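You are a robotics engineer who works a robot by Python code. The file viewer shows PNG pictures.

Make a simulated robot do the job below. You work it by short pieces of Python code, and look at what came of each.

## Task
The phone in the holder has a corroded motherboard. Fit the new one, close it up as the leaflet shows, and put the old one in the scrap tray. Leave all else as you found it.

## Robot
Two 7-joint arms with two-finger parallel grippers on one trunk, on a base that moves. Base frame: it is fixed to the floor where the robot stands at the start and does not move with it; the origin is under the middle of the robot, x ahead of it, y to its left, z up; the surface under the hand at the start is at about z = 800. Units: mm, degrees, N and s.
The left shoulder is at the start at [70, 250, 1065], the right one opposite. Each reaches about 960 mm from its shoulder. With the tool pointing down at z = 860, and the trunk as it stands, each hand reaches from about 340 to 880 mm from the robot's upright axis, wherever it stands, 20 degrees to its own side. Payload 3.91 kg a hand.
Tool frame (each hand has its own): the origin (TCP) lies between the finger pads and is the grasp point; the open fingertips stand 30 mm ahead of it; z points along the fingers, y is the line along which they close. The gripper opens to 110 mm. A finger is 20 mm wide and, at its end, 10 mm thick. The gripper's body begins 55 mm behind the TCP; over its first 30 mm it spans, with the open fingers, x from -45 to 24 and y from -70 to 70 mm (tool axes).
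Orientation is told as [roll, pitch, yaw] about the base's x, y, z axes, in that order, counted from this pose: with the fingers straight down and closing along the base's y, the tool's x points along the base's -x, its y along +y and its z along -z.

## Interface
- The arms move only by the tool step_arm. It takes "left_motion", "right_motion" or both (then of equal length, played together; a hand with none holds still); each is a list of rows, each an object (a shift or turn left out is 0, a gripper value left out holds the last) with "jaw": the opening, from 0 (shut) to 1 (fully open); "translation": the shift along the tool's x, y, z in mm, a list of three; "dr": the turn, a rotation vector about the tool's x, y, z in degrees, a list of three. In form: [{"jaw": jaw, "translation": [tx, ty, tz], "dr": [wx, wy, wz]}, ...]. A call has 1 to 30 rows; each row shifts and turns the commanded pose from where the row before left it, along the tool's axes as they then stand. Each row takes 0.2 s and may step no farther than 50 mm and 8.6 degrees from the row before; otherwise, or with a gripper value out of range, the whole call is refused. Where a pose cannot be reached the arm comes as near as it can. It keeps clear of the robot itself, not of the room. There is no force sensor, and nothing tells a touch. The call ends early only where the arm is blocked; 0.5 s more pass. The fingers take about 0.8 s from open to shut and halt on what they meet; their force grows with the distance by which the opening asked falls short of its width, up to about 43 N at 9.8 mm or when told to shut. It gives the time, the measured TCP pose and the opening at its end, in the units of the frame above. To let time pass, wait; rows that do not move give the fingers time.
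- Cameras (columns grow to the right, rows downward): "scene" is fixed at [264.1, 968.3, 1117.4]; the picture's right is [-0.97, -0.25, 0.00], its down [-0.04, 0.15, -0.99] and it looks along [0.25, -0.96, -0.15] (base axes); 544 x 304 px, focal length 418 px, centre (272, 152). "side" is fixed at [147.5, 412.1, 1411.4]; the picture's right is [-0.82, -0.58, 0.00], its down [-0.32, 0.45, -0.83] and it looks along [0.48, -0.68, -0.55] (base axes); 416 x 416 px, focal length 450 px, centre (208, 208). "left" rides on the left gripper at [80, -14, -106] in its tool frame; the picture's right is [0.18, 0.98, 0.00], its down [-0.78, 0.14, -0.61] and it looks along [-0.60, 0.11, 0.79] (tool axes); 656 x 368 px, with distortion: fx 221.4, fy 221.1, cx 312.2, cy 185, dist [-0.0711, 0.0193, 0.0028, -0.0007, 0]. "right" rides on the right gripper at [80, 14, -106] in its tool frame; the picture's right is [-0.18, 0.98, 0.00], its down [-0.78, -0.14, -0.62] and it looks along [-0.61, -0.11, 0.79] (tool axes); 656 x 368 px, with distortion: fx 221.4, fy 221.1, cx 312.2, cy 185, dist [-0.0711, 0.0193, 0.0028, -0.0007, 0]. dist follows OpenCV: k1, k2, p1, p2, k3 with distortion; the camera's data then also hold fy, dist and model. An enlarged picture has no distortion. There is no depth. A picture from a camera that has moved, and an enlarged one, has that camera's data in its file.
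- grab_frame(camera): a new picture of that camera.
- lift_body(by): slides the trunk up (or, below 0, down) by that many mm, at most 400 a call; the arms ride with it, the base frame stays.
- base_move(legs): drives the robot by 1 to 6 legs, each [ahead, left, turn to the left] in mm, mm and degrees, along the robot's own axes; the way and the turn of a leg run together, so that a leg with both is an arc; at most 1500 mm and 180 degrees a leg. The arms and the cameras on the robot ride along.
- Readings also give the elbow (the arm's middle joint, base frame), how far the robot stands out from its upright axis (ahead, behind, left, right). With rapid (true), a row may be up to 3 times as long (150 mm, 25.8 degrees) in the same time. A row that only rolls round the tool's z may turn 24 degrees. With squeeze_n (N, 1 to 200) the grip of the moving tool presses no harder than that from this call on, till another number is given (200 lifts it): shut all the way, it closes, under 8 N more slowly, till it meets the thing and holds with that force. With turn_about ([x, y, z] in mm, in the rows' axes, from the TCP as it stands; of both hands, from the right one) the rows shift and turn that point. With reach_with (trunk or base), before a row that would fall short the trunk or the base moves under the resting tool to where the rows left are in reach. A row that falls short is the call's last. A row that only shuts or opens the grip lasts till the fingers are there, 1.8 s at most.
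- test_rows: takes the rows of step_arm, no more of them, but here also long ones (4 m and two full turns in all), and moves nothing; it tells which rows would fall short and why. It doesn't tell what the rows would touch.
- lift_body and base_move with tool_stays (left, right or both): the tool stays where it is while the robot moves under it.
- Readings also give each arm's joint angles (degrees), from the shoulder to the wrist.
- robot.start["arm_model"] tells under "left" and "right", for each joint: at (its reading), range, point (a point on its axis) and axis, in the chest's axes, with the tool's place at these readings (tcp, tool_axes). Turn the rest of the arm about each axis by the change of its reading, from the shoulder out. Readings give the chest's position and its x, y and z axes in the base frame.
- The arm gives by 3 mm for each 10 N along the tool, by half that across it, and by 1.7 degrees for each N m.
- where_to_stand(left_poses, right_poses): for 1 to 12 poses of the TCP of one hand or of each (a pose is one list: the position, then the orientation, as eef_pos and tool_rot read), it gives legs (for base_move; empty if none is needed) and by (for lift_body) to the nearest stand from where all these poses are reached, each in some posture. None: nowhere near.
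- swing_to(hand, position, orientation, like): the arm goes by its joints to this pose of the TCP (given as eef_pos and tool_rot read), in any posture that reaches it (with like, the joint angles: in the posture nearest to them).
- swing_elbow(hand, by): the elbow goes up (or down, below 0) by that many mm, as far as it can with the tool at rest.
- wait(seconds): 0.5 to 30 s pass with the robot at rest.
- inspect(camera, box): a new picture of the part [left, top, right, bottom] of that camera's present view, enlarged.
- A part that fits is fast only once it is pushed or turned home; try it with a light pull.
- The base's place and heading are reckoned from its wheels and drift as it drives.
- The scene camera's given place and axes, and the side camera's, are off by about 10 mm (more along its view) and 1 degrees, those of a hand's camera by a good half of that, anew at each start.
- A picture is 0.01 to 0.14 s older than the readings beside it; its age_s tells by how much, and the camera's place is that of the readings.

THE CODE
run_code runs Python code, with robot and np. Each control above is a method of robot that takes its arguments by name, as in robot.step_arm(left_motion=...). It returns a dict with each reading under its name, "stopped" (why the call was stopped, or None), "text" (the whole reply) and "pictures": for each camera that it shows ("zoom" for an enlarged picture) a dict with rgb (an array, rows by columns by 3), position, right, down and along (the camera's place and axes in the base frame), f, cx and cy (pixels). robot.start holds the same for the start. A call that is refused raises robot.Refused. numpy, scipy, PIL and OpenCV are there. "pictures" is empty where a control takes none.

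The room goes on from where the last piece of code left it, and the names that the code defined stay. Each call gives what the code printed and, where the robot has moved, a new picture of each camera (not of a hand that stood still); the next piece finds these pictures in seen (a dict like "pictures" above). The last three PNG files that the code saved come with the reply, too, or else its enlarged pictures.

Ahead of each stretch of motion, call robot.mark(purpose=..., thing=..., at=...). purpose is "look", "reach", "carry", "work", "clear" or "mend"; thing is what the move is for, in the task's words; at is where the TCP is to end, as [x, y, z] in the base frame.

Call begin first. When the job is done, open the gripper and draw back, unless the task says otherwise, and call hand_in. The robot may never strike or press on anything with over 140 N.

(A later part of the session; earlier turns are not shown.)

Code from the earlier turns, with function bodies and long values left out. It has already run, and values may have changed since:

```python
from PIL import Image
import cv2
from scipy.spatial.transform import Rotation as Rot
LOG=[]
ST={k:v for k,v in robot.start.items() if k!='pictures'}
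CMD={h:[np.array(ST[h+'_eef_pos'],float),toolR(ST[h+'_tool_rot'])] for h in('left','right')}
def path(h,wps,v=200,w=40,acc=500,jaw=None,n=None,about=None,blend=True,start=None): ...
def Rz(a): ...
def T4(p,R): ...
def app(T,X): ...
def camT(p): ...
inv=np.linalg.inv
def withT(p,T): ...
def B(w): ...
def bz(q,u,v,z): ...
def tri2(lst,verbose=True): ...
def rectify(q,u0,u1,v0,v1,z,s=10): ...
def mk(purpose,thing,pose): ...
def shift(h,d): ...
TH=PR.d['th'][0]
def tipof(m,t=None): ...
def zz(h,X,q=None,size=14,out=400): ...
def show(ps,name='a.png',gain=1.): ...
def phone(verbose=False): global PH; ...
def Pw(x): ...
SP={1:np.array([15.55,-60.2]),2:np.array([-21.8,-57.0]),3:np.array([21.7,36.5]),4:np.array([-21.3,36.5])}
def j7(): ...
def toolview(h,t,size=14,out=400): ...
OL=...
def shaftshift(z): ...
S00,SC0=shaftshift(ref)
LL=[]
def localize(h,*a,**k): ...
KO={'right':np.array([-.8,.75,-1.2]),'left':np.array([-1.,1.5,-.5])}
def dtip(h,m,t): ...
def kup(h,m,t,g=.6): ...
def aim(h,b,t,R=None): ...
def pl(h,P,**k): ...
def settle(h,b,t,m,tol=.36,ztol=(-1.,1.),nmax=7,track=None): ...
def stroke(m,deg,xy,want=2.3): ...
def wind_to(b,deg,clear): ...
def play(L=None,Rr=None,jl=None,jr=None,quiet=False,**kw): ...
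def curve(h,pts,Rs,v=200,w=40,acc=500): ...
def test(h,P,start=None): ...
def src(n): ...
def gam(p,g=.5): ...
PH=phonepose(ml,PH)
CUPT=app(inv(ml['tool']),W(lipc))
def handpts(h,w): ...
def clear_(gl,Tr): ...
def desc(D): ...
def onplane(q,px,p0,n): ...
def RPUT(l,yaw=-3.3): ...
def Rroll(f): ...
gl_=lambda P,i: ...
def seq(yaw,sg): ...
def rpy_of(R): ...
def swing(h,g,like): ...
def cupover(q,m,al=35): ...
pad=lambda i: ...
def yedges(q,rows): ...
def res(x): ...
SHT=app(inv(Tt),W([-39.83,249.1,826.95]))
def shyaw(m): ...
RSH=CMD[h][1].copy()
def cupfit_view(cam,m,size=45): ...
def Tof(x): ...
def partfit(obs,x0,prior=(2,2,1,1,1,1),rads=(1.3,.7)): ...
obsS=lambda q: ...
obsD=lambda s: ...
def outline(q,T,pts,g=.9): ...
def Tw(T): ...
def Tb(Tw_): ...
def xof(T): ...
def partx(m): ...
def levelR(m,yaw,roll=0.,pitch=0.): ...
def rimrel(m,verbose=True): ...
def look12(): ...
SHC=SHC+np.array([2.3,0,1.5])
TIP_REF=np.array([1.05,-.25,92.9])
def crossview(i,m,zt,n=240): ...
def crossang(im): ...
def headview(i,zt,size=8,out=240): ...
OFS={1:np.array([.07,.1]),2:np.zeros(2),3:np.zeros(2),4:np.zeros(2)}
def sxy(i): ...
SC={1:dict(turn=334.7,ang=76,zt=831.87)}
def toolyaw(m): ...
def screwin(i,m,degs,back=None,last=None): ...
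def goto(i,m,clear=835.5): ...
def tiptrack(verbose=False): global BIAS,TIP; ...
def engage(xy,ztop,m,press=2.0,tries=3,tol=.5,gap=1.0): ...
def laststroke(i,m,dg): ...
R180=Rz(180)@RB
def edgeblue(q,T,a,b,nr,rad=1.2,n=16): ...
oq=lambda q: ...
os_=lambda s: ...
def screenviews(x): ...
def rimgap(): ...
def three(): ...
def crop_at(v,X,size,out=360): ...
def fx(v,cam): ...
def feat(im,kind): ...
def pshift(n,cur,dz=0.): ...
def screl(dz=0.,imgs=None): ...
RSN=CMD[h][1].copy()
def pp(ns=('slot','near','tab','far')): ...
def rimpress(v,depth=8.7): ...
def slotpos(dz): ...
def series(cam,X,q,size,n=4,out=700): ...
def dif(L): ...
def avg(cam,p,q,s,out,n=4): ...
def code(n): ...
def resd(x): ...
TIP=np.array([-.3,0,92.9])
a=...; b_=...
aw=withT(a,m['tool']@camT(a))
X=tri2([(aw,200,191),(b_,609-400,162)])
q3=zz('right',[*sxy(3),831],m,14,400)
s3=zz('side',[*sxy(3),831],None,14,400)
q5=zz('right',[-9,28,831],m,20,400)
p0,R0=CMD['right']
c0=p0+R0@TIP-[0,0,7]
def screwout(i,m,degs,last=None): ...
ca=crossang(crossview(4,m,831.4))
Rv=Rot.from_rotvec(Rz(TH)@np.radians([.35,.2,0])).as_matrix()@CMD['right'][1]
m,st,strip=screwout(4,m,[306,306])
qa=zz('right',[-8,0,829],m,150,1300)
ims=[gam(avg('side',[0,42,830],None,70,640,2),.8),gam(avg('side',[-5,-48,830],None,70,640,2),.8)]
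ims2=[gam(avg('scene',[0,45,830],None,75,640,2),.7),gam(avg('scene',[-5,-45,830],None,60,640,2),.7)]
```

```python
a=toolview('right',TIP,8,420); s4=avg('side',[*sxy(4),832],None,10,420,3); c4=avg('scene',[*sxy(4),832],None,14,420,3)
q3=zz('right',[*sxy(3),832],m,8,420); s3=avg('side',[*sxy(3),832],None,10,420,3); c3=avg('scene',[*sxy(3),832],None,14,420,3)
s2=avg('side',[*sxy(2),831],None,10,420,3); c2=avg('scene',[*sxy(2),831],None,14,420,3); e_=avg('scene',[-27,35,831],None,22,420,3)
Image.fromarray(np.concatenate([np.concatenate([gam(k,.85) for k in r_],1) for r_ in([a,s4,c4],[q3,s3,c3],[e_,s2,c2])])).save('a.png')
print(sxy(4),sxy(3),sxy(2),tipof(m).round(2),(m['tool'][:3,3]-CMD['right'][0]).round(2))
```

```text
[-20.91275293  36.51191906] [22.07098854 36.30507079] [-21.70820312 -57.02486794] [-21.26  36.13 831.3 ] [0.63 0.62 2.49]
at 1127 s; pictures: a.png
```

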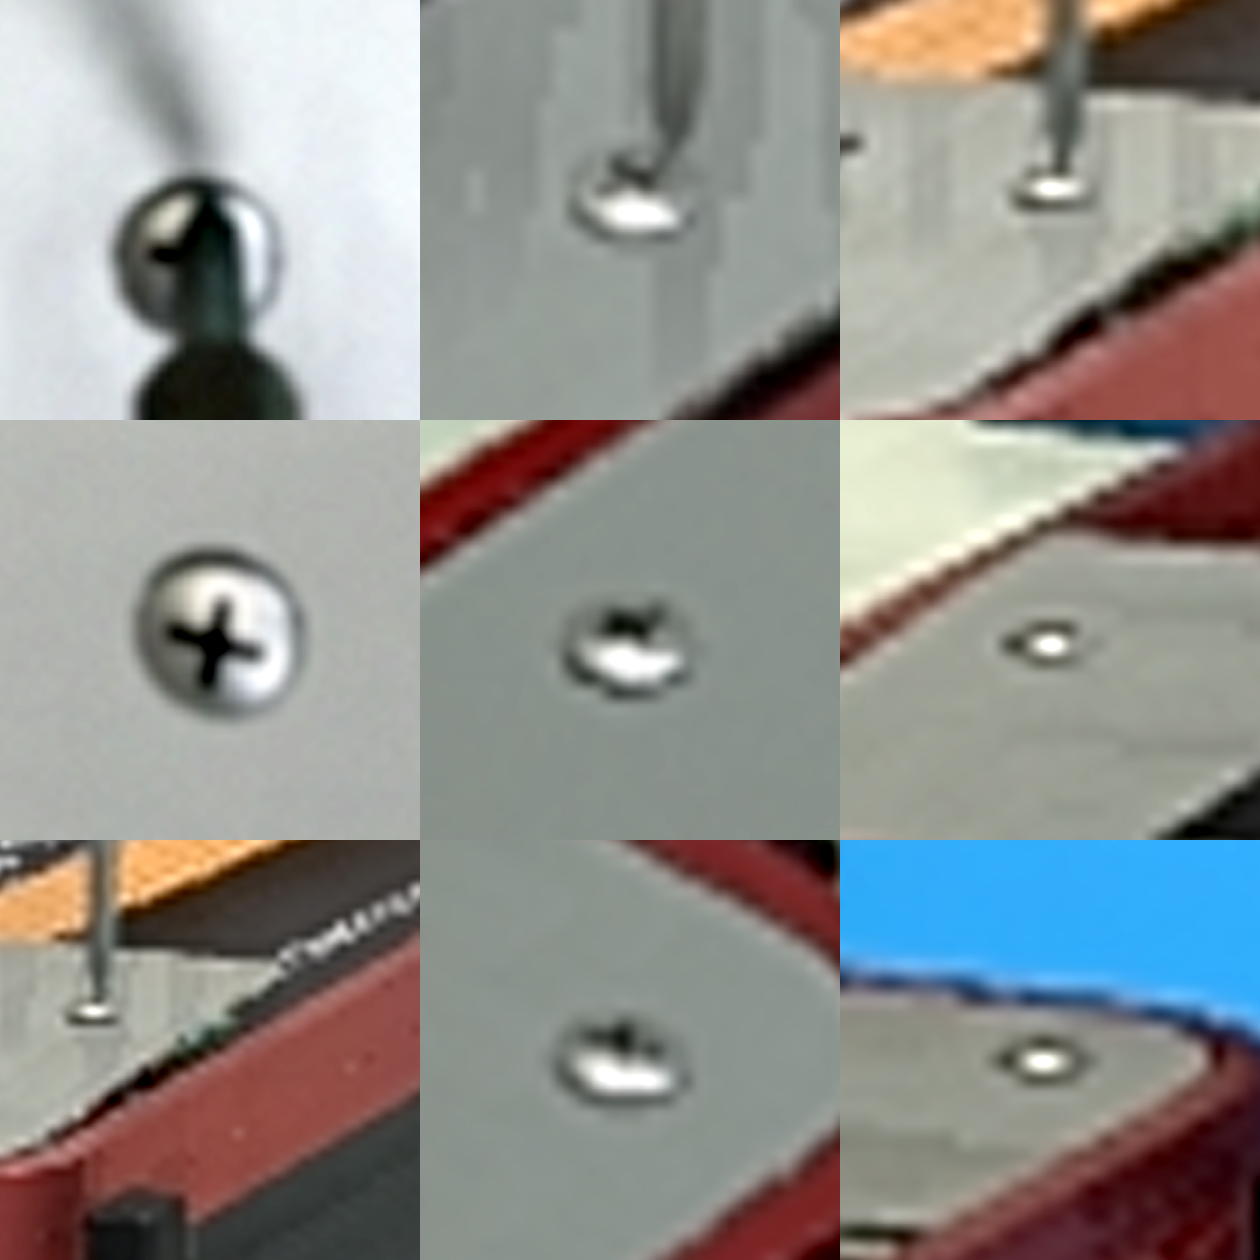

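```python
aw=withT(a,m['tool']@camT(a))
Xt=tri2([(aw,207,196),(s4,243,168),(c4,222,172)]); print('tip',app(inv(m['tool']),Xt).round(2),TIP.round(2))
X4=tri2([(aw,194,240),(s4,210,172),(c4,210,173)])
X3=tri2([(q3,215,225),(s3,212,202),(c3,208,209)])
print('screw2',bz(s2,620-420,1040-840,830.8).round(2), B(tri2([(s2,200,200),(c2,202,205)],False)).round(2))
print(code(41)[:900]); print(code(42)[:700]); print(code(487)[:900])
```

```text
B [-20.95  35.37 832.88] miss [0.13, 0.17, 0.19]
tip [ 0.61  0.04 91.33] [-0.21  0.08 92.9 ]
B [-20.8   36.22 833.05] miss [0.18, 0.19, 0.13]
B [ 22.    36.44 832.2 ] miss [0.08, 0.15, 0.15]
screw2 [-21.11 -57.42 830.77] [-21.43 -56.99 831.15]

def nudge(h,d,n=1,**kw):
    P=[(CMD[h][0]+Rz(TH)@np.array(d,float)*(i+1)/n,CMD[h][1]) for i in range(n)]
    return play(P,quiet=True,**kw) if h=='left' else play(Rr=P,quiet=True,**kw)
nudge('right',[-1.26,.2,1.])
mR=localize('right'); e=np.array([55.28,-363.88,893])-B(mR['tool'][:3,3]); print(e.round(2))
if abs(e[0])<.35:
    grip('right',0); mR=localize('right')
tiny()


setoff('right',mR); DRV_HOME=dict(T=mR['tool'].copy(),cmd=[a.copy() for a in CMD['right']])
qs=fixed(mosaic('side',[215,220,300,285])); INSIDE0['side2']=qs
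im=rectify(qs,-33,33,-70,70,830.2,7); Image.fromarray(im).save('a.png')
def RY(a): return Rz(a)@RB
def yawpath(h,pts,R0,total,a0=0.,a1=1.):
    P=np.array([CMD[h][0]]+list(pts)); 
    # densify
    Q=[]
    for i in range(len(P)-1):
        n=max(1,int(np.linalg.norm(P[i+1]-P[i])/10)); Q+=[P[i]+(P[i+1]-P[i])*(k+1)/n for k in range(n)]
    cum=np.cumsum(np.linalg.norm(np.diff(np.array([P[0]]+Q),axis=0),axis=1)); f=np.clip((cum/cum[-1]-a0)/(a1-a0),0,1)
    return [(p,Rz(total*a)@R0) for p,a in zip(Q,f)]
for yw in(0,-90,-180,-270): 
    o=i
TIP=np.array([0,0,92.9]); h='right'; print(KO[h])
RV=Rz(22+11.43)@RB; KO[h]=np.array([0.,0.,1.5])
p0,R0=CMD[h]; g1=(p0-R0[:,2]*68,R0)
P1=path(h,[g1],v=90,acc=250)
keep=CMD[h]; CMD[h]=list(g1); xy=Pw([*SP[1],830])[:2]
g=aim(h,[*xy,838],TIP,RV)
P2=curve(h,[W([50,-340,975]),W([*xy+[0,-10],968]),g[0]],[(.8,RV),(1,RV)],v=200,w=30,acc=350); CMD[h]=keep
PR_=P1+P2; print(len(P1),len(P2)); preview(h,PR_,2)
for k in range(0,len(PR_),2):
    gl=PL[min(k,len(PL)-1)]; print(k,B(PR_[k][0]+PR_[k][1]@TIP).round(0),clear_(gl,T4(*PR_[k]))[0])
at 1127 s; pictures: none, as the robot has not moved
```

```python
h='right'
z=toolview('right',SHC+[TIP[0]-TIP_REF[0],0,0]*np.array(1/1.15),14,280); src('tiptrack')
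TIP=np.array([.35,.03,91.7])
g=aim(h,[-20.8,36.0,836.5],TIP); mk('mend','screw 4',g); pl(h,path(h,[g],v=15)); m=localize(h); print(tipof(m).round(2)); phone(True)
a=zz('right',[-20.8,36.2,834],m,10,420); s4=avg('side',[-20.8,36.2,834.5],None,10,420,3); c4=avg('scene',[-20.8,36.2,834.5],None,14,420,3)
q3=zz('right',[*sxy(3),832],m,8,420); s3=avg('side',[*sxy(3),832],None,10,420,3); c3=avg('scene',[-5,40,831],None,70,420,3)
Image.fromarray(np.concatenate([np.concatenate([gam(k,.85) for k in r_],1) for r_ in([a,s4,c4],[q3,s3,c3])])).save('a.png')
```

```text
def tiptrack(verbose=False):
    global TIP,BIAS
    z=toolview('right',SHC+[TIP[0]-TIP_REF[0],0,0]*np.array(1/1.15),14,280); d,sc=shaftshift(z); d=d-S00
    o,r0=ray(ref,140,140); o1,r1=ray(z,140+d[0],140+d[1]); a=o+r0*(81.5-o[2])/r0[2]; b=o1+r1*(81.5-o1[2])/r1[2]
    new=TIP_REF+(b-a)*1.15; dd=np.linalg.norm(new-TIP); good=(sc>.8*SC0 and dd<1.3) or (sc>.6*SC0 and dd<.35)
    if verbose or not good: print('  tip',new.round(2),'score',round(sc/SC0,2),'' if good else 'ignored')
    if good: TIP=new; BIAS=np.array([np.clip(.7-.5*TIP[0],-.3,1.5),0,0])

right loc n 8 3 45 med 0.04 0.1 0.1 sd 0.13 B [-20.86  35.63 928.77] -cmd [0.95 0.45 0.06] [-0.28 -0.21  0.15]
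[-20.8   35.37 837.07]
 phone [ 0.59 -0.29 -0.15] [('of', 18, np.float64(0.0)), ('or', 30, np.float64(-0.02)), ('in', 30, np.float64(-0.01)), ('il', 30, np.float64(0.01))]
at 1128 s; pictures: scene, right, side, a.png
```

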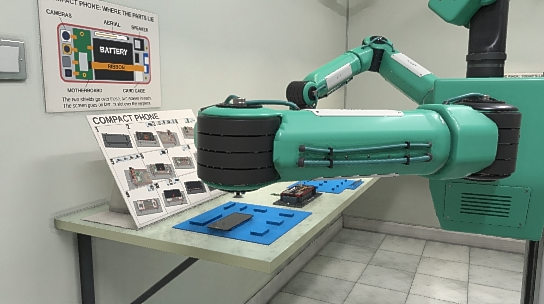

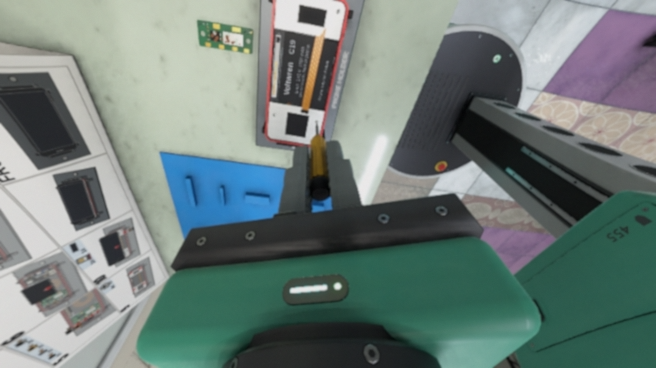

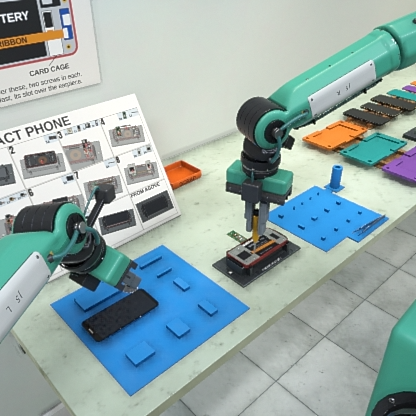

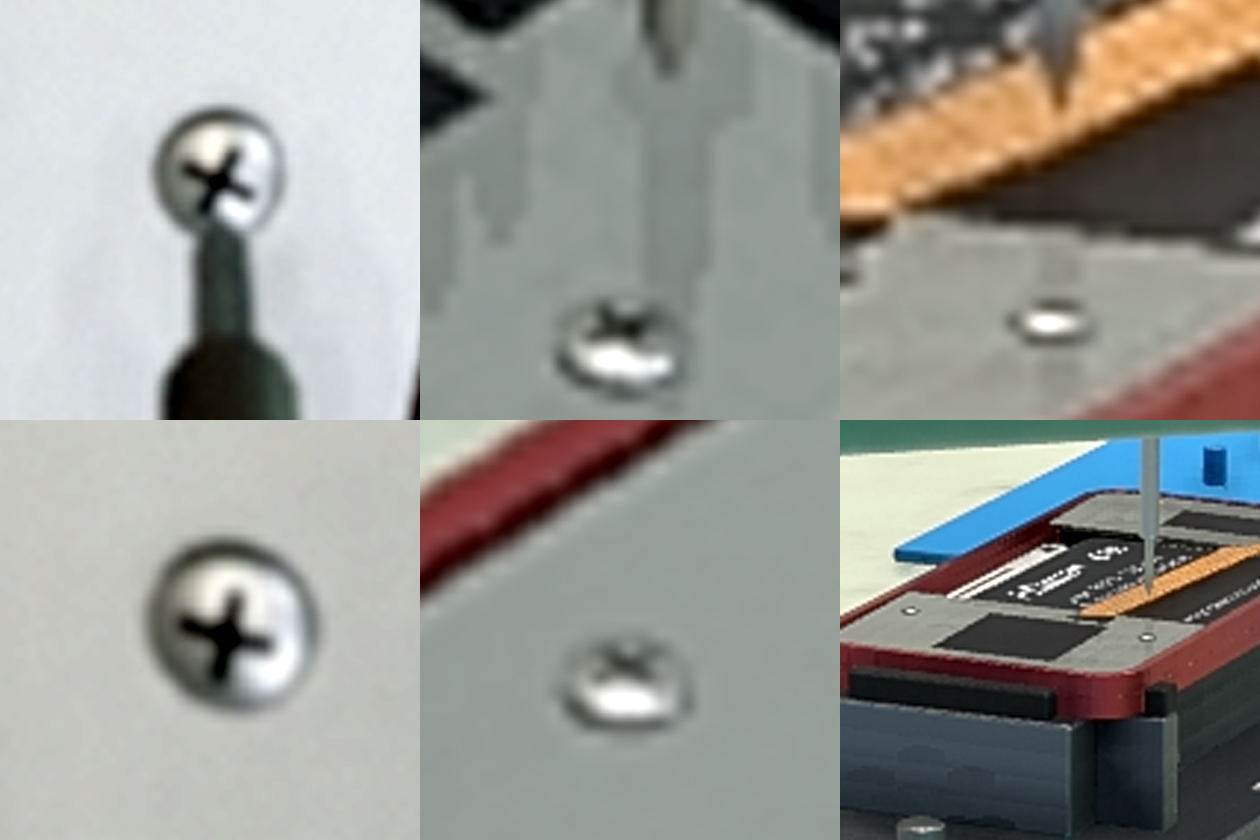

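```python
qa=zz('right',[-8,0,829],m,150,1300)
Image.fromarray(gam(dict(rgb=rectify(qa,-34,34,-70,70,829.5,10)),.8)).save('a.png')
ims=[gam(avg('side',[0,42,830],None,70,640,1),.8),gam(avg('side',[-5,-48,830],None,70,640,1),.8)]
ims2=[gam(avg('scene',[-8,25,830],None,45,640,2),.7),gam(avg('scene',[-8,-40,830],None,45,640,2),.7)]
Image.fromarray(np.concatenate([np.concatenate(ims,1),np.concatenate(ims2,1)])).save('b.png')
Xt=tri2([(a,218,214),(s4,668-420,78),(c4,1060-840,112)]); print('tip',app(inv(m['tool']),Xt).round(2))
X4=tri2([(a,217,182),(s4,620-420,322),(c4,1050-840,309)]); X3=tri2([(q3,227,637-420),(s3,622-420,665-420)])
print(ST['time_s'])
```

```text
B [-20.61  34.86 837.59] miss [0.07, 0.06, 0.06]
tip [ 0.89  0.03 91.18]
B [-21.02  36.54 831.29] miss [0.07, 0.08, 0.08]
B [ 21.94  36.65 831.26] miss [0.04, 0.04]
1127.9
at 1128 s; pictures: a.png, b.png
```

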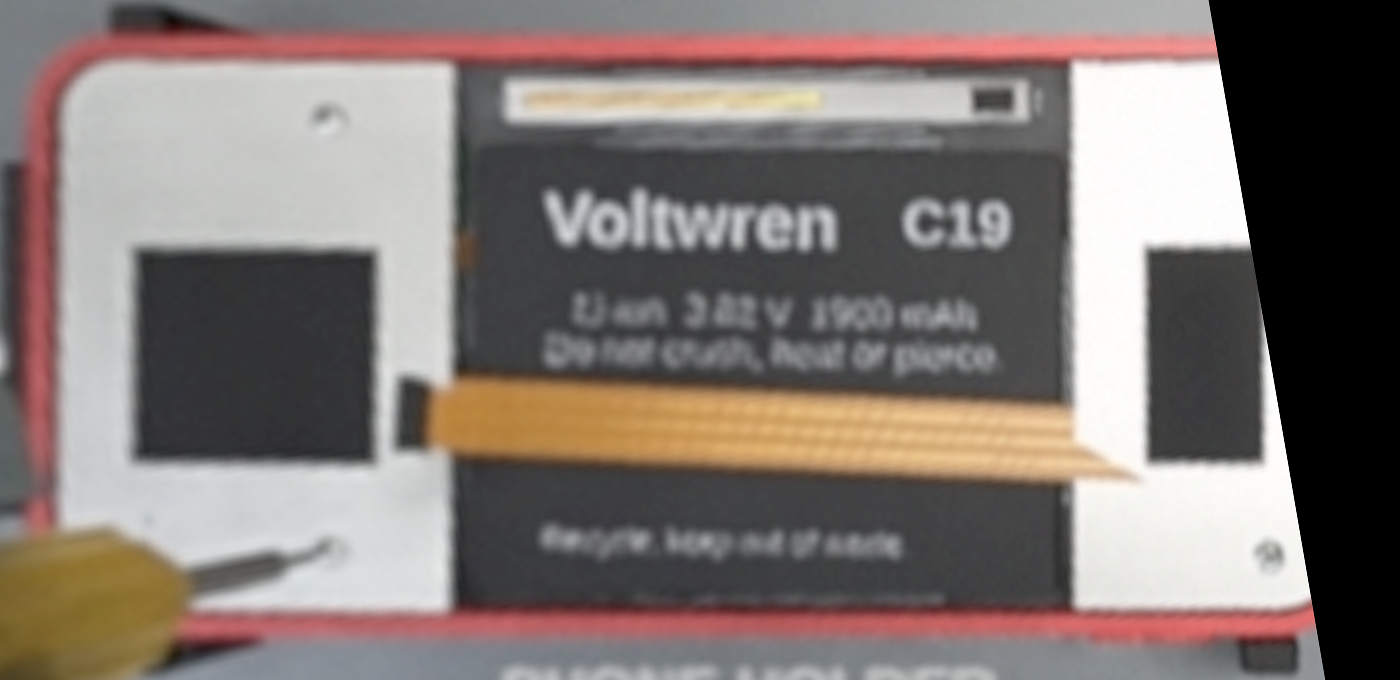

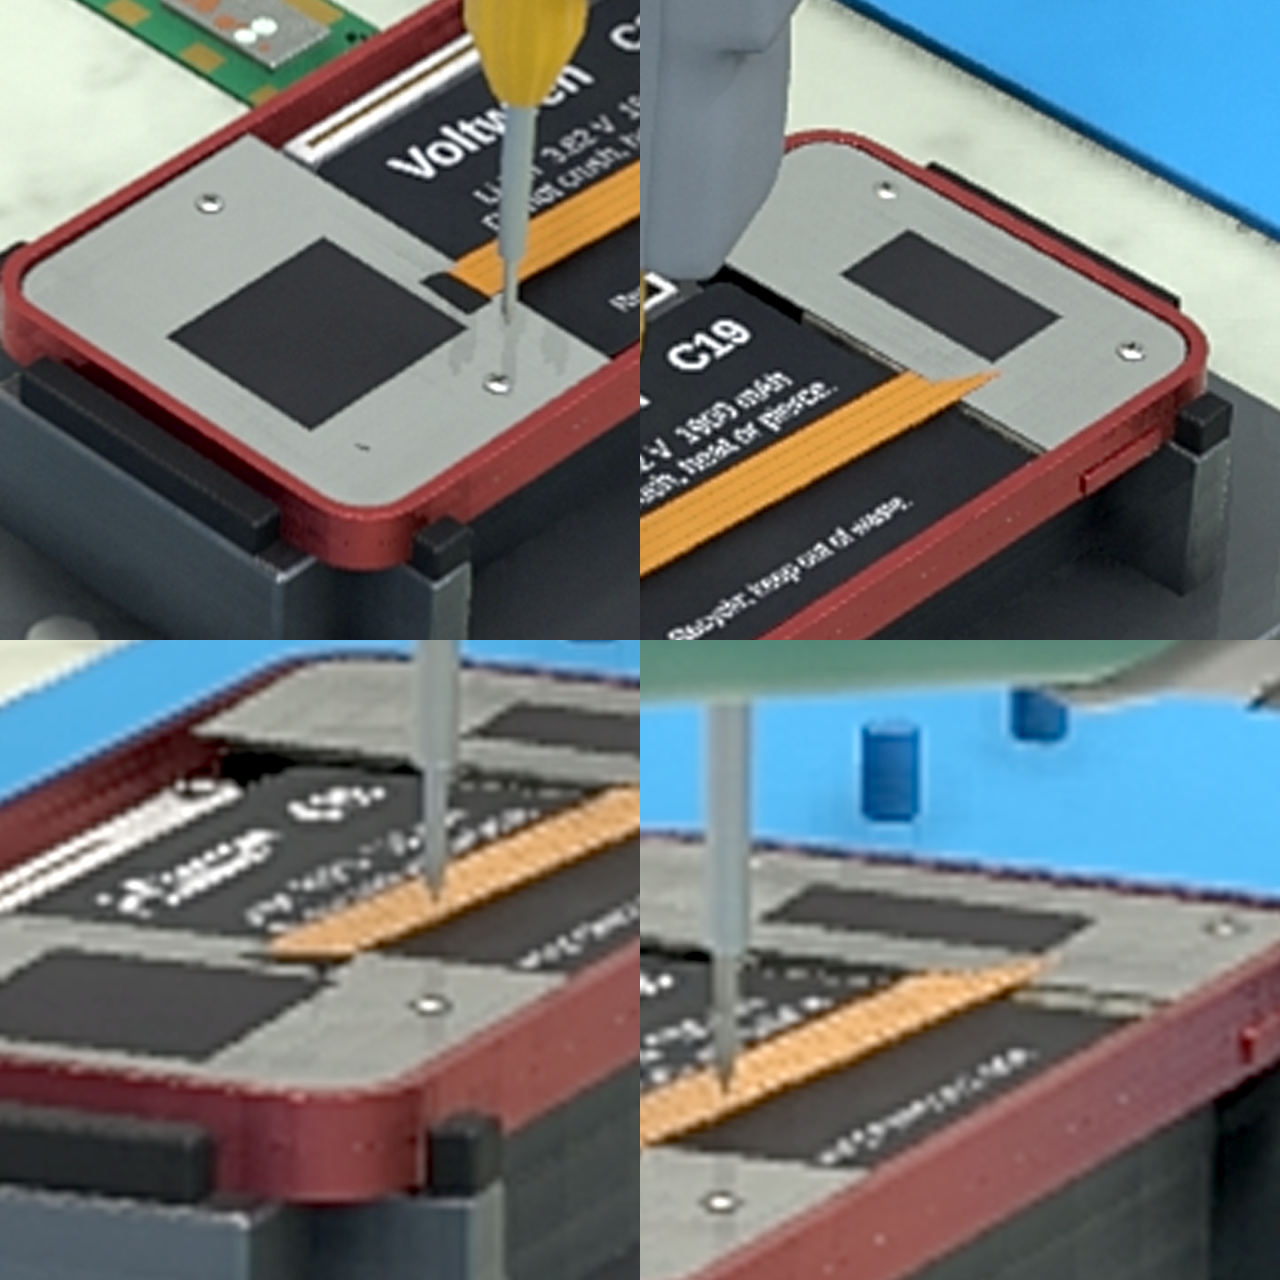

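```python
h='right'
TIP=np.array([.8,.03,91.4]); SHC=SHC+np.array([TIP[0]-TIP_REF[0],0,-1.5])
z=toolview('right',SHC,14,280); d,sc=shaftshift(z); print(d,sc/SC0); ref=z; S00=d.copy(); TIP_REF=TIP.copy(); tiptrack(True)
im=gam(z,.8).copy()
for p in OL+d: cv2.circle(im,(int(p[0]),int(p[1])),1,(255,0,0),-1)
OFS[4]=np.array([-21.02,36.54])-Pw([*SP[4],830])[:2]; OFS[3]=np.array([21.94,36.65])-Pw([*SP[3],830])[:2]; print(OFS)
mk('mend','screw 4',aim(h,[*sxy(4),833.2],TIP))
m,e,n=settle(h,[*sxy(4),833.2],TIP,m,.3,(-.7,.7),nmax=3,track=tiptrack); print(e.round(2),n,tipof(m).round(2))
def sv(i,z=832.):
    c=[*sxy(i),z]; return [gam(k,.85) for k in (zz('right',c,m,9,400),zz('side',c,None,10,400),zz('scene',c,None,14,400))]
Image.fromarray(np.concatenate([cv2.resize(im,(400,400))]+sv(4),1)).save('a.png')
```

```text
[4.5 1. ] 1.6738096
  tip [ 0.8   0.03 91.4 ] score 1.62 
{1: array([0.07, 0.1 ]), 2: array([0.  , 0.05]), 3: array([-0.20641257,  0.59735272]), 4: array([-0.23204606,  0.21593045])}
[0.2  0.28 0.42] 3 [-21.22  36.26 832.78]
at 1130 s; pictures: scene, right, side, a.png
```

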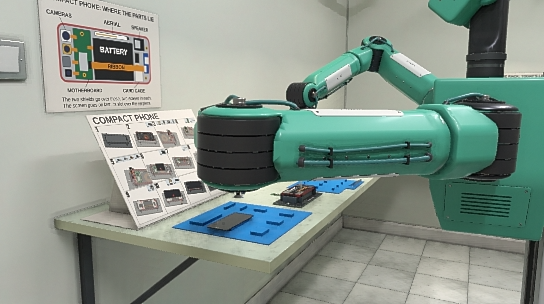

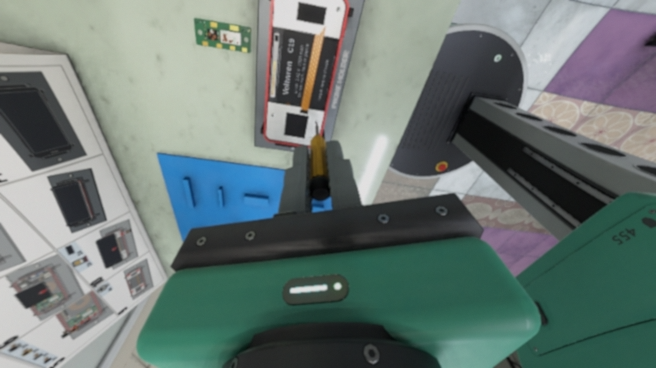

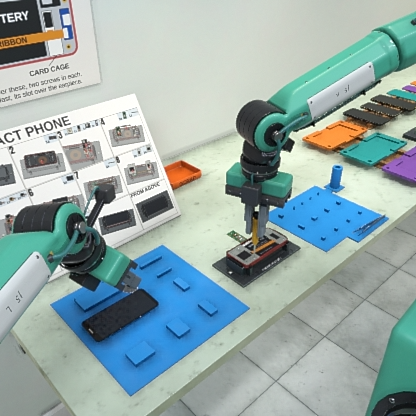

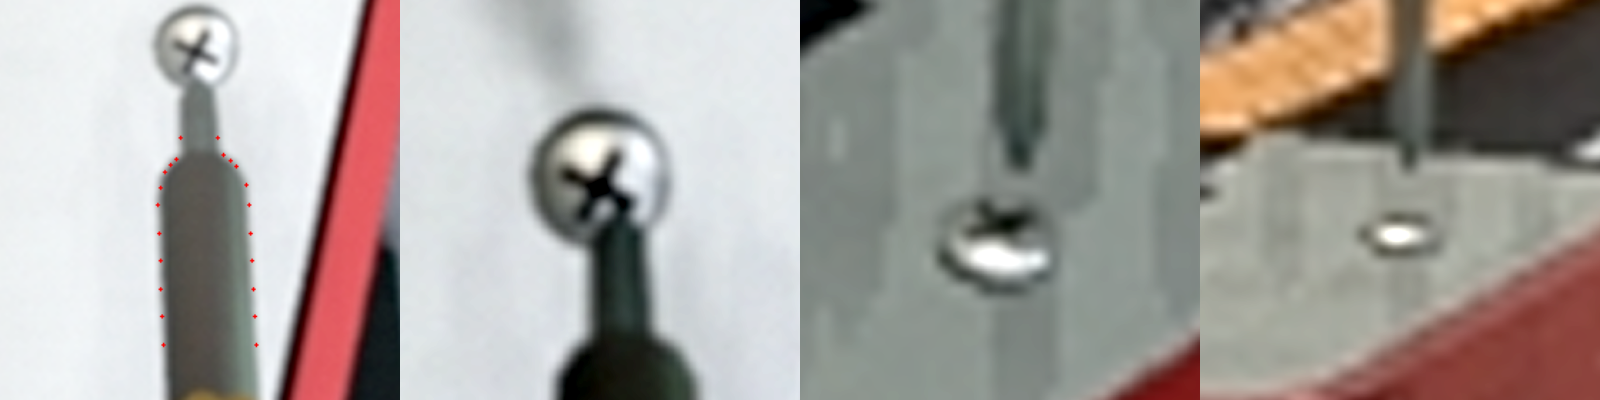

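```python
h='right'
g=shift(h,[.25,.35,-2.6]); mk('mend','screw 4',g); pl(h,[shift(h,[.25,.35,-1.]),g]); m=localize(h); tiptrack(); print(tipof(m).round(2),dtip(h,m,TIP).round(2),KO[h].round(2))
Image.fromarray(np.concatenate(sv(4)+[gam(zz('side',[0,10,830],None,120,400),.8)],1)).save('a.png')
```

```text
right loc n 8 3 41 med 0.02 0.07 0.1 sd 0.12 B [-20.94  37.02 921.88] -cmd [ 0.55 -0.13 -0.04] [-0.28 -0.1   0.16]
[-20.86  36.37 830.48] [ 0.71 -0.58 -0.03] [ 0.72 -0.2  -0.13]
at 1131 s; pictures: scene, side, a.png
```

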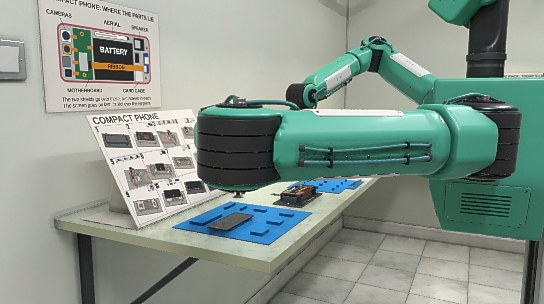

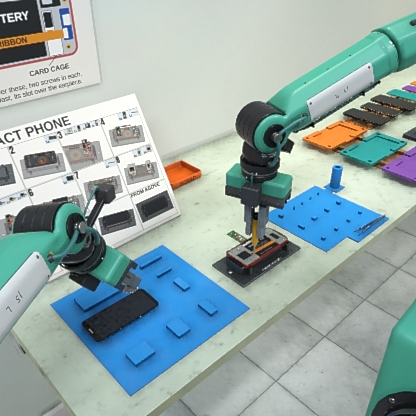

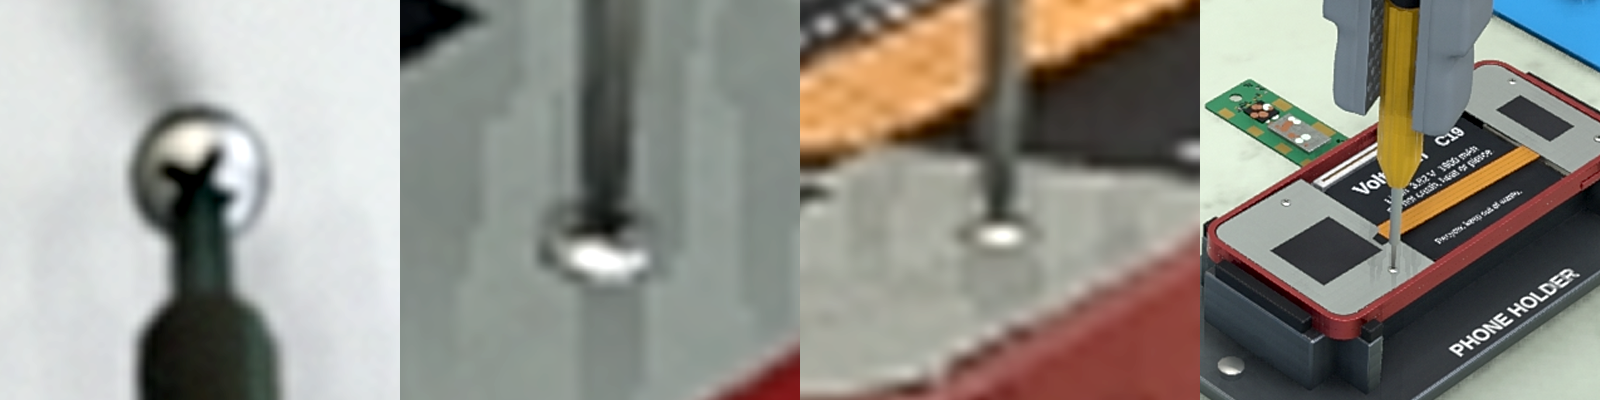

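```python
h='right'
g=shift(h,[0,.1,-1.6]); mk('mend','screw 4',g); pl(h,[shift(h,[0,.1,-.8]),g]); m=localize(h); tiptrack(); print(tipof(m).round(2),dtip(h,m,TIP).round(2),KO[h].round(2))
Image.fromarray(np.concatenate(sv(4)+[gam(zz('side',[0,10,830],None,120,400),.8)],1)).save('a.png')
```

```text
right loc n 8 3 41 med 0.02 0.07 0.09 sd 0.12 B [-20.92  36.99 921.88] -cmd [ 0.61 -0.27  1.56] [-0.27 -0.1   0.16]
[-20.85  36.37 830.48] [ 0.77 -0.7   1.57] [ 0.72 -0.2  -0.13]
at 1132 s; pictures: scene, side, a.png
```

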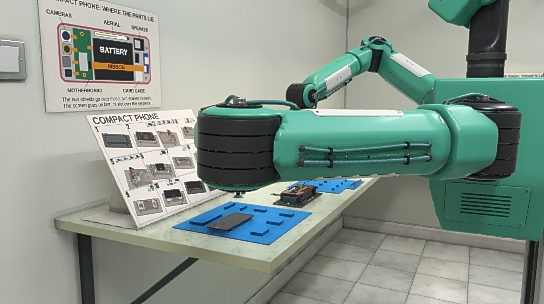

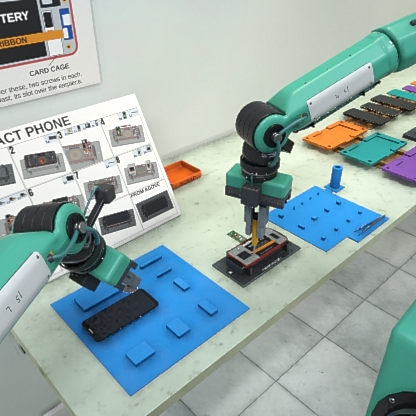

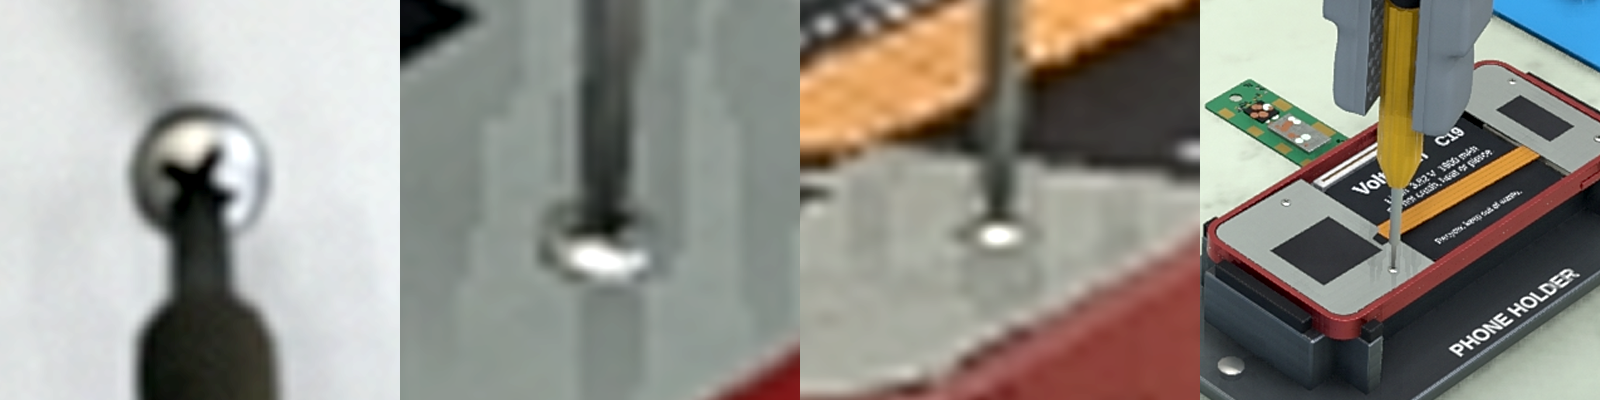

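```python
h='right'; i=4; s=SC[4]=dict(turn=0,ang=74,zt=831.3,up=.5); print(crossang(crossview(4,m,831.3)))
dg=306; z0=tipof(m)[2]; mk('mend','screw 4',aim(h,[*sxy(4),830.6],TIP))
m=stroke(m,dg,sxy(i),want=2.0); phone(); tiptrack(); t=tipof(m); print((t-np.r_[sxy(i),z0]).round(2),j7(),PH.round(2),TIP.round(2))
r1=np.concatenate(sv(4)+[gam(zz('side',[0,10,830],None,120,400),.8)],1)
s['turn']+=dg; s['zt']=831.3+.35*dg/360
if np.hypot(*(t[:2]-sxy(i)))<1.1:
    m=wind_to([*sxy(i),s['zt']+1.8],-dg,s['zt']+3.); phone(); tiptrack()
    ca=crossang(crossview(i,m,s['zt'],240)); print(ca,'exp',(74+dg)%90,tipof(m).round(2),j7()); s['ang']=ca[1]
r2=np.concatenate(sv(4)+[gam(zz('side',[0,10,830],None,120,400),.8)],1)
Image.fromarray(np.concatenate([r1,r2])).save('a.png')
```

```text
(0.17806945741176605, 70, np.float64(-0.15), np.float64(0.2))
  tip [ 1.15 -0.37 91.4 ] score 0.68 ignored
[-0.43  0.17  1.73] -161.6 [ 0.54 -0.31 -0.35] [ 0.76 -0.   91.4 ]
(0.178928405046463, 80, np.float64(-0.2), np.float64(0.25)) exp 20 [-21.    35.68 833.  ] 140.7
at 1149 s; pictures: scene, side, a.png
```

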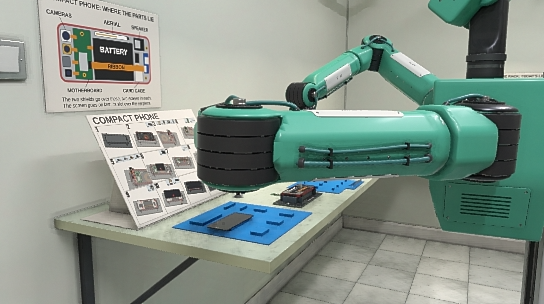

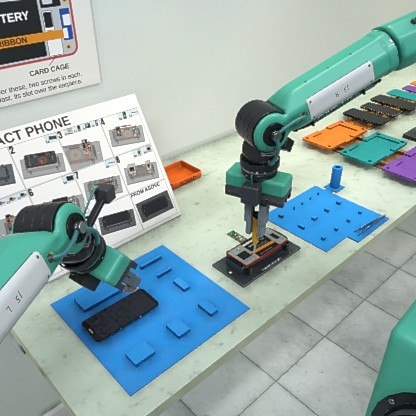

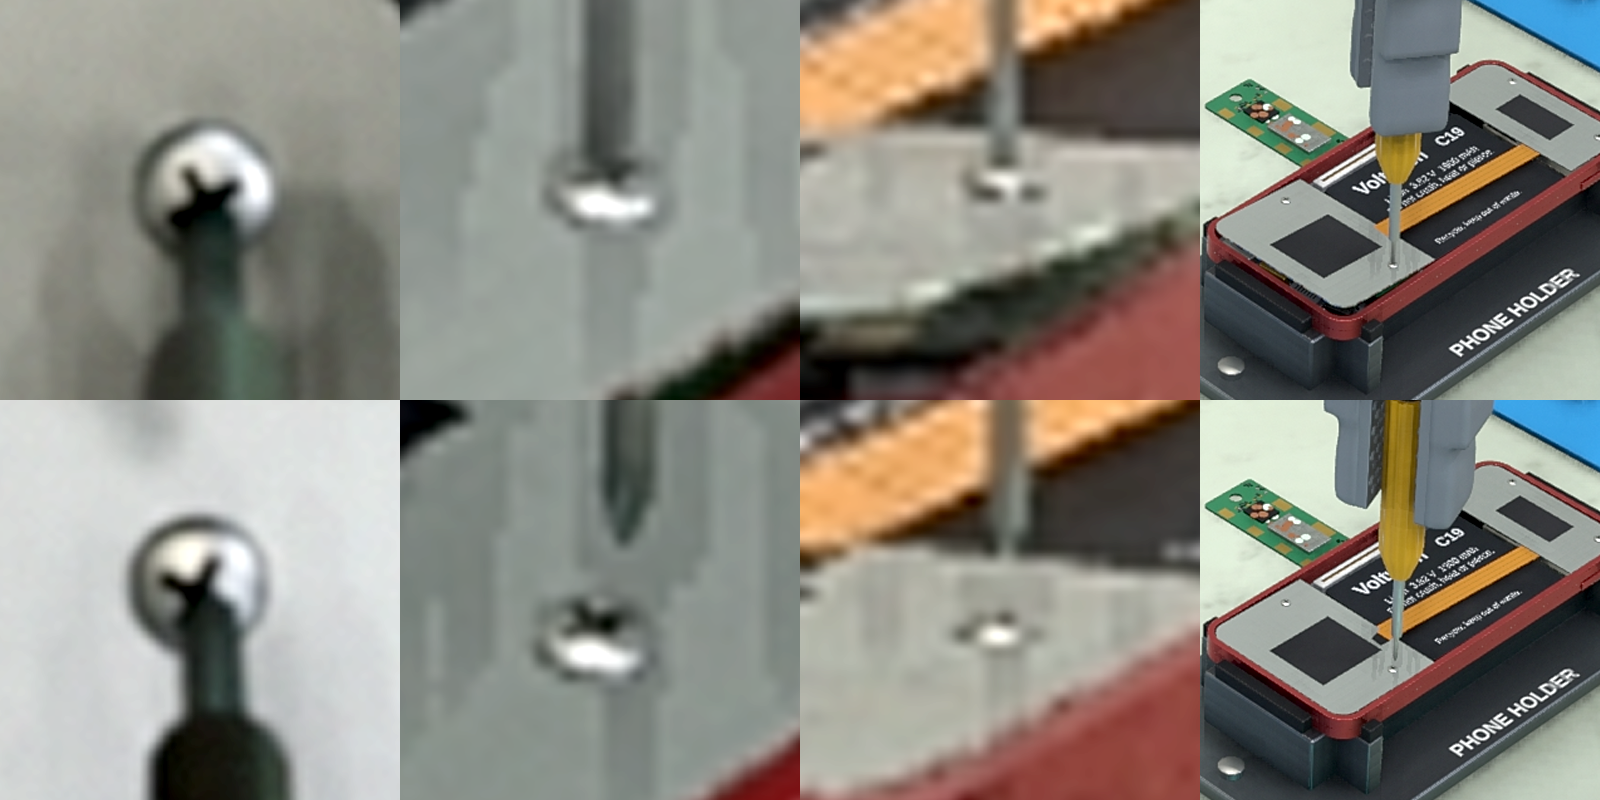

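```python
mL=localize('left'); cb=B(app(mL['tool'],CUPT)); print(cb.round(2),(Rz(-TH)@mL['tool'][:3,:3]@np.array([np.sin(np.radians(35)),0,-np.cos(np.radians(35))])*57.3).round(1))
ims=[cupover(zz(c,cb+[0,0,12],q,55,500),mL) for c,q in(('left',mL),('side',None),('scene',None))]
Image.fromarray(np.concatenate(ims,1)).save('a.png')
print(Rot.from_matrix(RSH@RSN.T).as_rotvec(degrees=True).round(1), SHT, CUPT)
for l in LL:
    if l[0]=='left' and 690<l[1]<760: print(round(l[1],1),B(app(l[4],CUPT)).round(2),(B(app(l[4],CUPT))-B(l[2]+l[3]@CUPT)).round(2),np.round(LOG[l[5]-1]['st']['left_joint angles']))
```

```text
left loc n 11 0 5 med 0.07 None 0.14 sd 0.11 B [ 41.27 298.3  906.63] -cmd [0.27 3.37 0.9 ] [0.07 0.14 0.1 ]
[ 44.32 284.87 865.34] [-0.6 -0.1 57.3]
[ 0.2  0.6 -0.3] [-7.83417092  7.54436046 45.0485136 ] [-12.40107703   0.          41.71689539]
693.9 [ -0.28 -14.09 842.23] [-0.26 -1.45 -0.43] [  97.  -16. -117.  106. -158.  102.  125.]
695.2 [ -0.49 -13.45 837.75] [-0.76 -1.29  1.13] [  97.  -16. -118.  106. -158.  102.  125.]
695.7 [ -0.48 -13.45 837.76] [-0.75 -1.29  1.14] [  97.  -16. -118.  106. -158.  102.  125.]
700.4 [-42.79 186.48 848.15] [ -8.7  -69.91  27.18] [ 135.   17. -147.  124. -146.   -1.   78.]
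703.9 [-43.69 165.34 859.93] [0.59 3.14 0.44] [  83.   39.  -86.  128. -113.   54.   23.]
709.4 [-34.67 255.28 822.25] [-0.16  2.79  0.69] [ 82.  49. -88. 120. -88.  55. -15.]
711.0 [-33.28 255.11 810.12] [0.42 2.42 5.93] [ 82.  49. -89. 119. -88.  53. -16.]
722.0 [-33.41 256.   827.05] [0.34 3.33 0.89] [ 83.  49. -88. 120. -87.  55. -16.]
725.1 [  8.15  66.65 845.36] [1.84 3.07 0.17] [ 86.  20. -89. 103. -93.  56.  -0.]
727.0 [  6.6   44.23 833.8 ] [1.61 3.6  0.34] [ 86.  17. -90. 102. -96.  55.   2.]
727.5 [  6.53  43.15 831.54] [1.43 3.06 1.48] [ 86.  17. -90. 102. -96.  55.   2.]
728.4 [  5.98  43.86 830.56] [0.66 3.29 2.5 ] [ 85.  17. -90. 102. -96.  55.   2.]
728.4 [  5.98  43.86 830.56] [0.65 3.3  2.51] [ 85.  17. -90. 102. -96.  55.   2.]
728.4 [  5.91  43.86 830.59] [0.58 3.3  2.53] [ 85.  17. -90. 102. -96.  55.   2.]
729.0 [  6.2   43.76 829.98] [0.45 3.3  4.11] [ 85.  17. -90. 102. -96.  54.   2.]
731.4 [  6.76  43.24 832.33] [1.54 2.93 6.89] [  89.   17.  -94.  110. -117.   54.   14.]
733.6 [  7.19  43.4  849.98] [1.94 3.07 0.53] [  90.   16.  -93.  110. -114.   56.   13.]
735.9 [-40.17 179.04 815.97] [1.1  2.34 1.08] [ 85.  38. -92. 119. -95.  53.  -2.]
737.2 [-41.79 179.22 809.89] [0.75 2.09 6.8 ] [ 84.  38. -92. 119. -96.  52.  -2.]
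739.1 [-41.09 180.34 834.51] [1.42 3.2  1.41] [ 86.  38. -90. 119. -94.  54.  -2.]
742.4 [  3.63 -49.61 833.29] [2.05 2.59 0.17] [ 87.   4. -92.  92. -96.  53.   6.]
743.6 [  3.26 -48.47 831.26] [1.94 2.86 0.13] [ 87.   5. -91.  92. -96.  52.   6.]
744.2 [  3.52 -48.63 829.69] [2.31 3.25 1.16] [ 87.   5. -92.  92. -96.  52.   6.]
744.4 [  3.55 -48.59 829.63] [2.46 4.32 1.11] [ 87.   5. -92.  92. -97.  52.   6.]
745.0 [  3.01 -48.93 830.28] [1.92 3.96 0.55] [ 87.   4. -92.  92. -96.  52.   6.]
745.8 [  3.22 -49.85 829.82] [1.83 3.57 1.9 ] [ 87.   4. -92.  92. -96.  52.   6.]
748.2 [  2.77 -50.05 832.41] [1.87 3.41 6.81] [  90.    3.  -96.  100. -117.   53.   18.]
749.9 [  2.42 -50.04 849.58] [ 1.49  3.4  -0.  ] [  92.    3.  -95.  100. -115.   54.   17.]
at 1149 s; pictures: a.png
```

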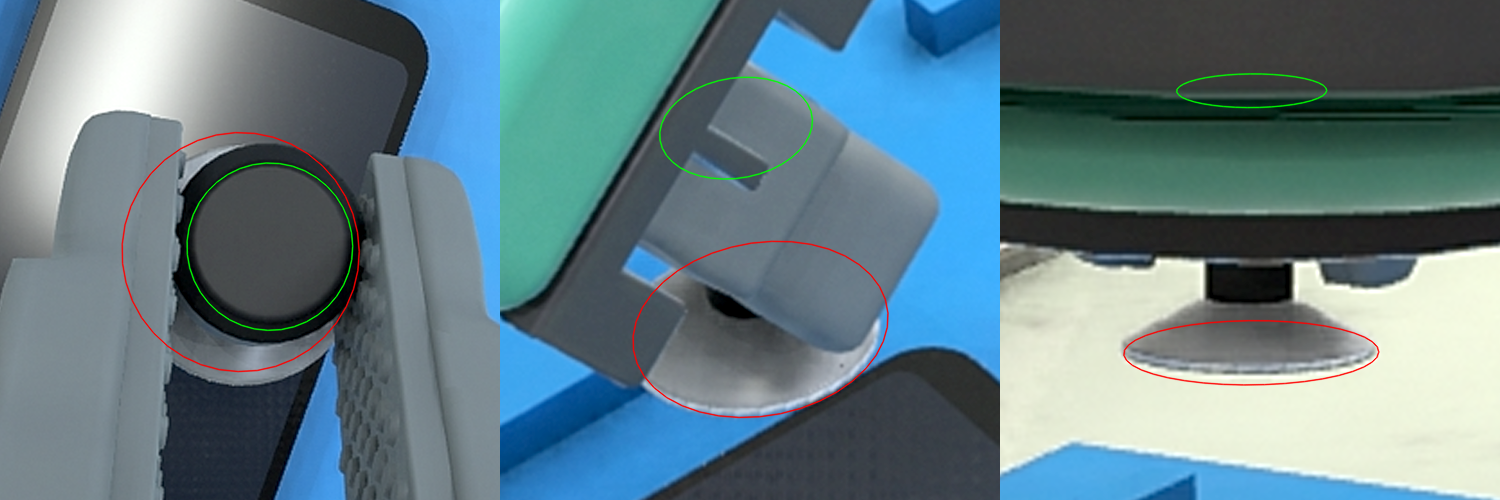

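```python
AL=38.3; cax=lambda al:np.array([np.sin(np.radians(al)),0,-np.cos(np.radians(al))])
CUPT=np.array([-13.4,0,40.95])
ims=[cupover(zz(c,cb+[0,0,12],q,55,400),mL,AL) for c,q in(('left',mL),('side',None),('scene',None))]
Image.fromarray(np.concatenate(ims,1)).save('b.png')
def levelcup(R,m=None):
    a_=(R if m is None else m['tool'][:3,:3])@cax(AL); return Rot.from_rotvec(np.cross(a_,[0,0,1])).as_matrix()@R
RLV=levelcup(CMD['left'][1],mL)
h='right'; g1=shift(h,[0,0,14]); P1=path(h,[g1],v=50); keep=CMD[h]; CMD[h]=list(g1)
gR=aim(h,[55,-150,850],TIP,R180); P2=curve(h,[aim(h,[-5,0,862],TIP,g1[1])[0],gR[0]],[(.1,g1[1]),(1,R180)],v=150,w=36,acc=300); CMD[h]=keep
PR_=P1+P2
KO['left']=np.array([1.5,3.2,.6]); gL=aim('left',[4,46.5,836],CUPT,RLV)
PL=curve('left',[aim('left',[8,70,858],CUPT,RLV)[0],gL[0]],[(.5,RLV),(1,RLV)],v=130,acc=200); PL=[tuple(CMD['left'])]*max(0,len(PR_)-len(PL)+3)+PL
print(len(PL),len(PR_),[clear_(PL[k],T4(*PR_[min(k,len(PR_)-1)]))[0][0] for k in range(len(PL))])
if test('right',PR_) and test('left',PL) and min(clear_(PL[k],T4(*PR_[min(k,len(PR_)-1)]))[0][0] for k in range(len(PL)))>25:
    mk('mend','big shield',gL); play(PL,PR_)
    mL=localize('left'); m=mR=localize('right'); kup('left',mL,CUPT,.8); print(B(app(mL['tool'],CUPT)).round(2),(Rz(-TH)@mL['tool'][:3,:3]@cax(AL)*57.3).round(1))
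    Image.fromarray(np.concatenate([gam(zz('side',[0,40,832],None,80,560),.8),gam(zz('scene',[0,45,835],None,80,560),.8),gam(zz('right',[0,0,830],mR,140,560),.8)],1)).save('a.png')
```

```text
18 15 [149, 149, 154, 167, 179, 189, 193, 191, 186, 181, 178, 175, 171, 160, 140, 123, 115, 112]
every row is in reach
every row is in reach
left t 1153.6 pos [ 504.  -196.9  876.2] rot [-0.5, 38.5, 89.3] w 18.4 err [ 0.8 -0.1  0.5] [-0.08 -0.26  0.01] q [90.5, 18.6, -95.1, 103.9, -93.9, 46.7, 4.1]
right t 1153.6 pos [ 512.2 -411.8  943. ] rot [0.2, -0.1, 168.1] w 12.3 err [-2.4 -0.4  1.4] [-0.21  0.17 -0.47] q [-50.5, 127.6, 48.8, 104.3, -69.7, 77.4, 45.1]
left loc n 10 3 50 med 0.05 0.28 0.06 sd 0.08 B [  1.83  61.22 876.56] -cmd [2.31 3.32 0.8 ] [ 0.09 -0.18  0.33]
right loc n 23 0 65 med 0.05 None 0.11 sd 0.07 B [  54.74 -147.19  943.09] -cmd [1.54 2.99 1.53] [-0.43  0.04 -0.14]
[  5.    46.67 836.13] [-0.3  0.  57.3]
at 1154 s; pictures: scene, right, left, side, b.png, a.png
```

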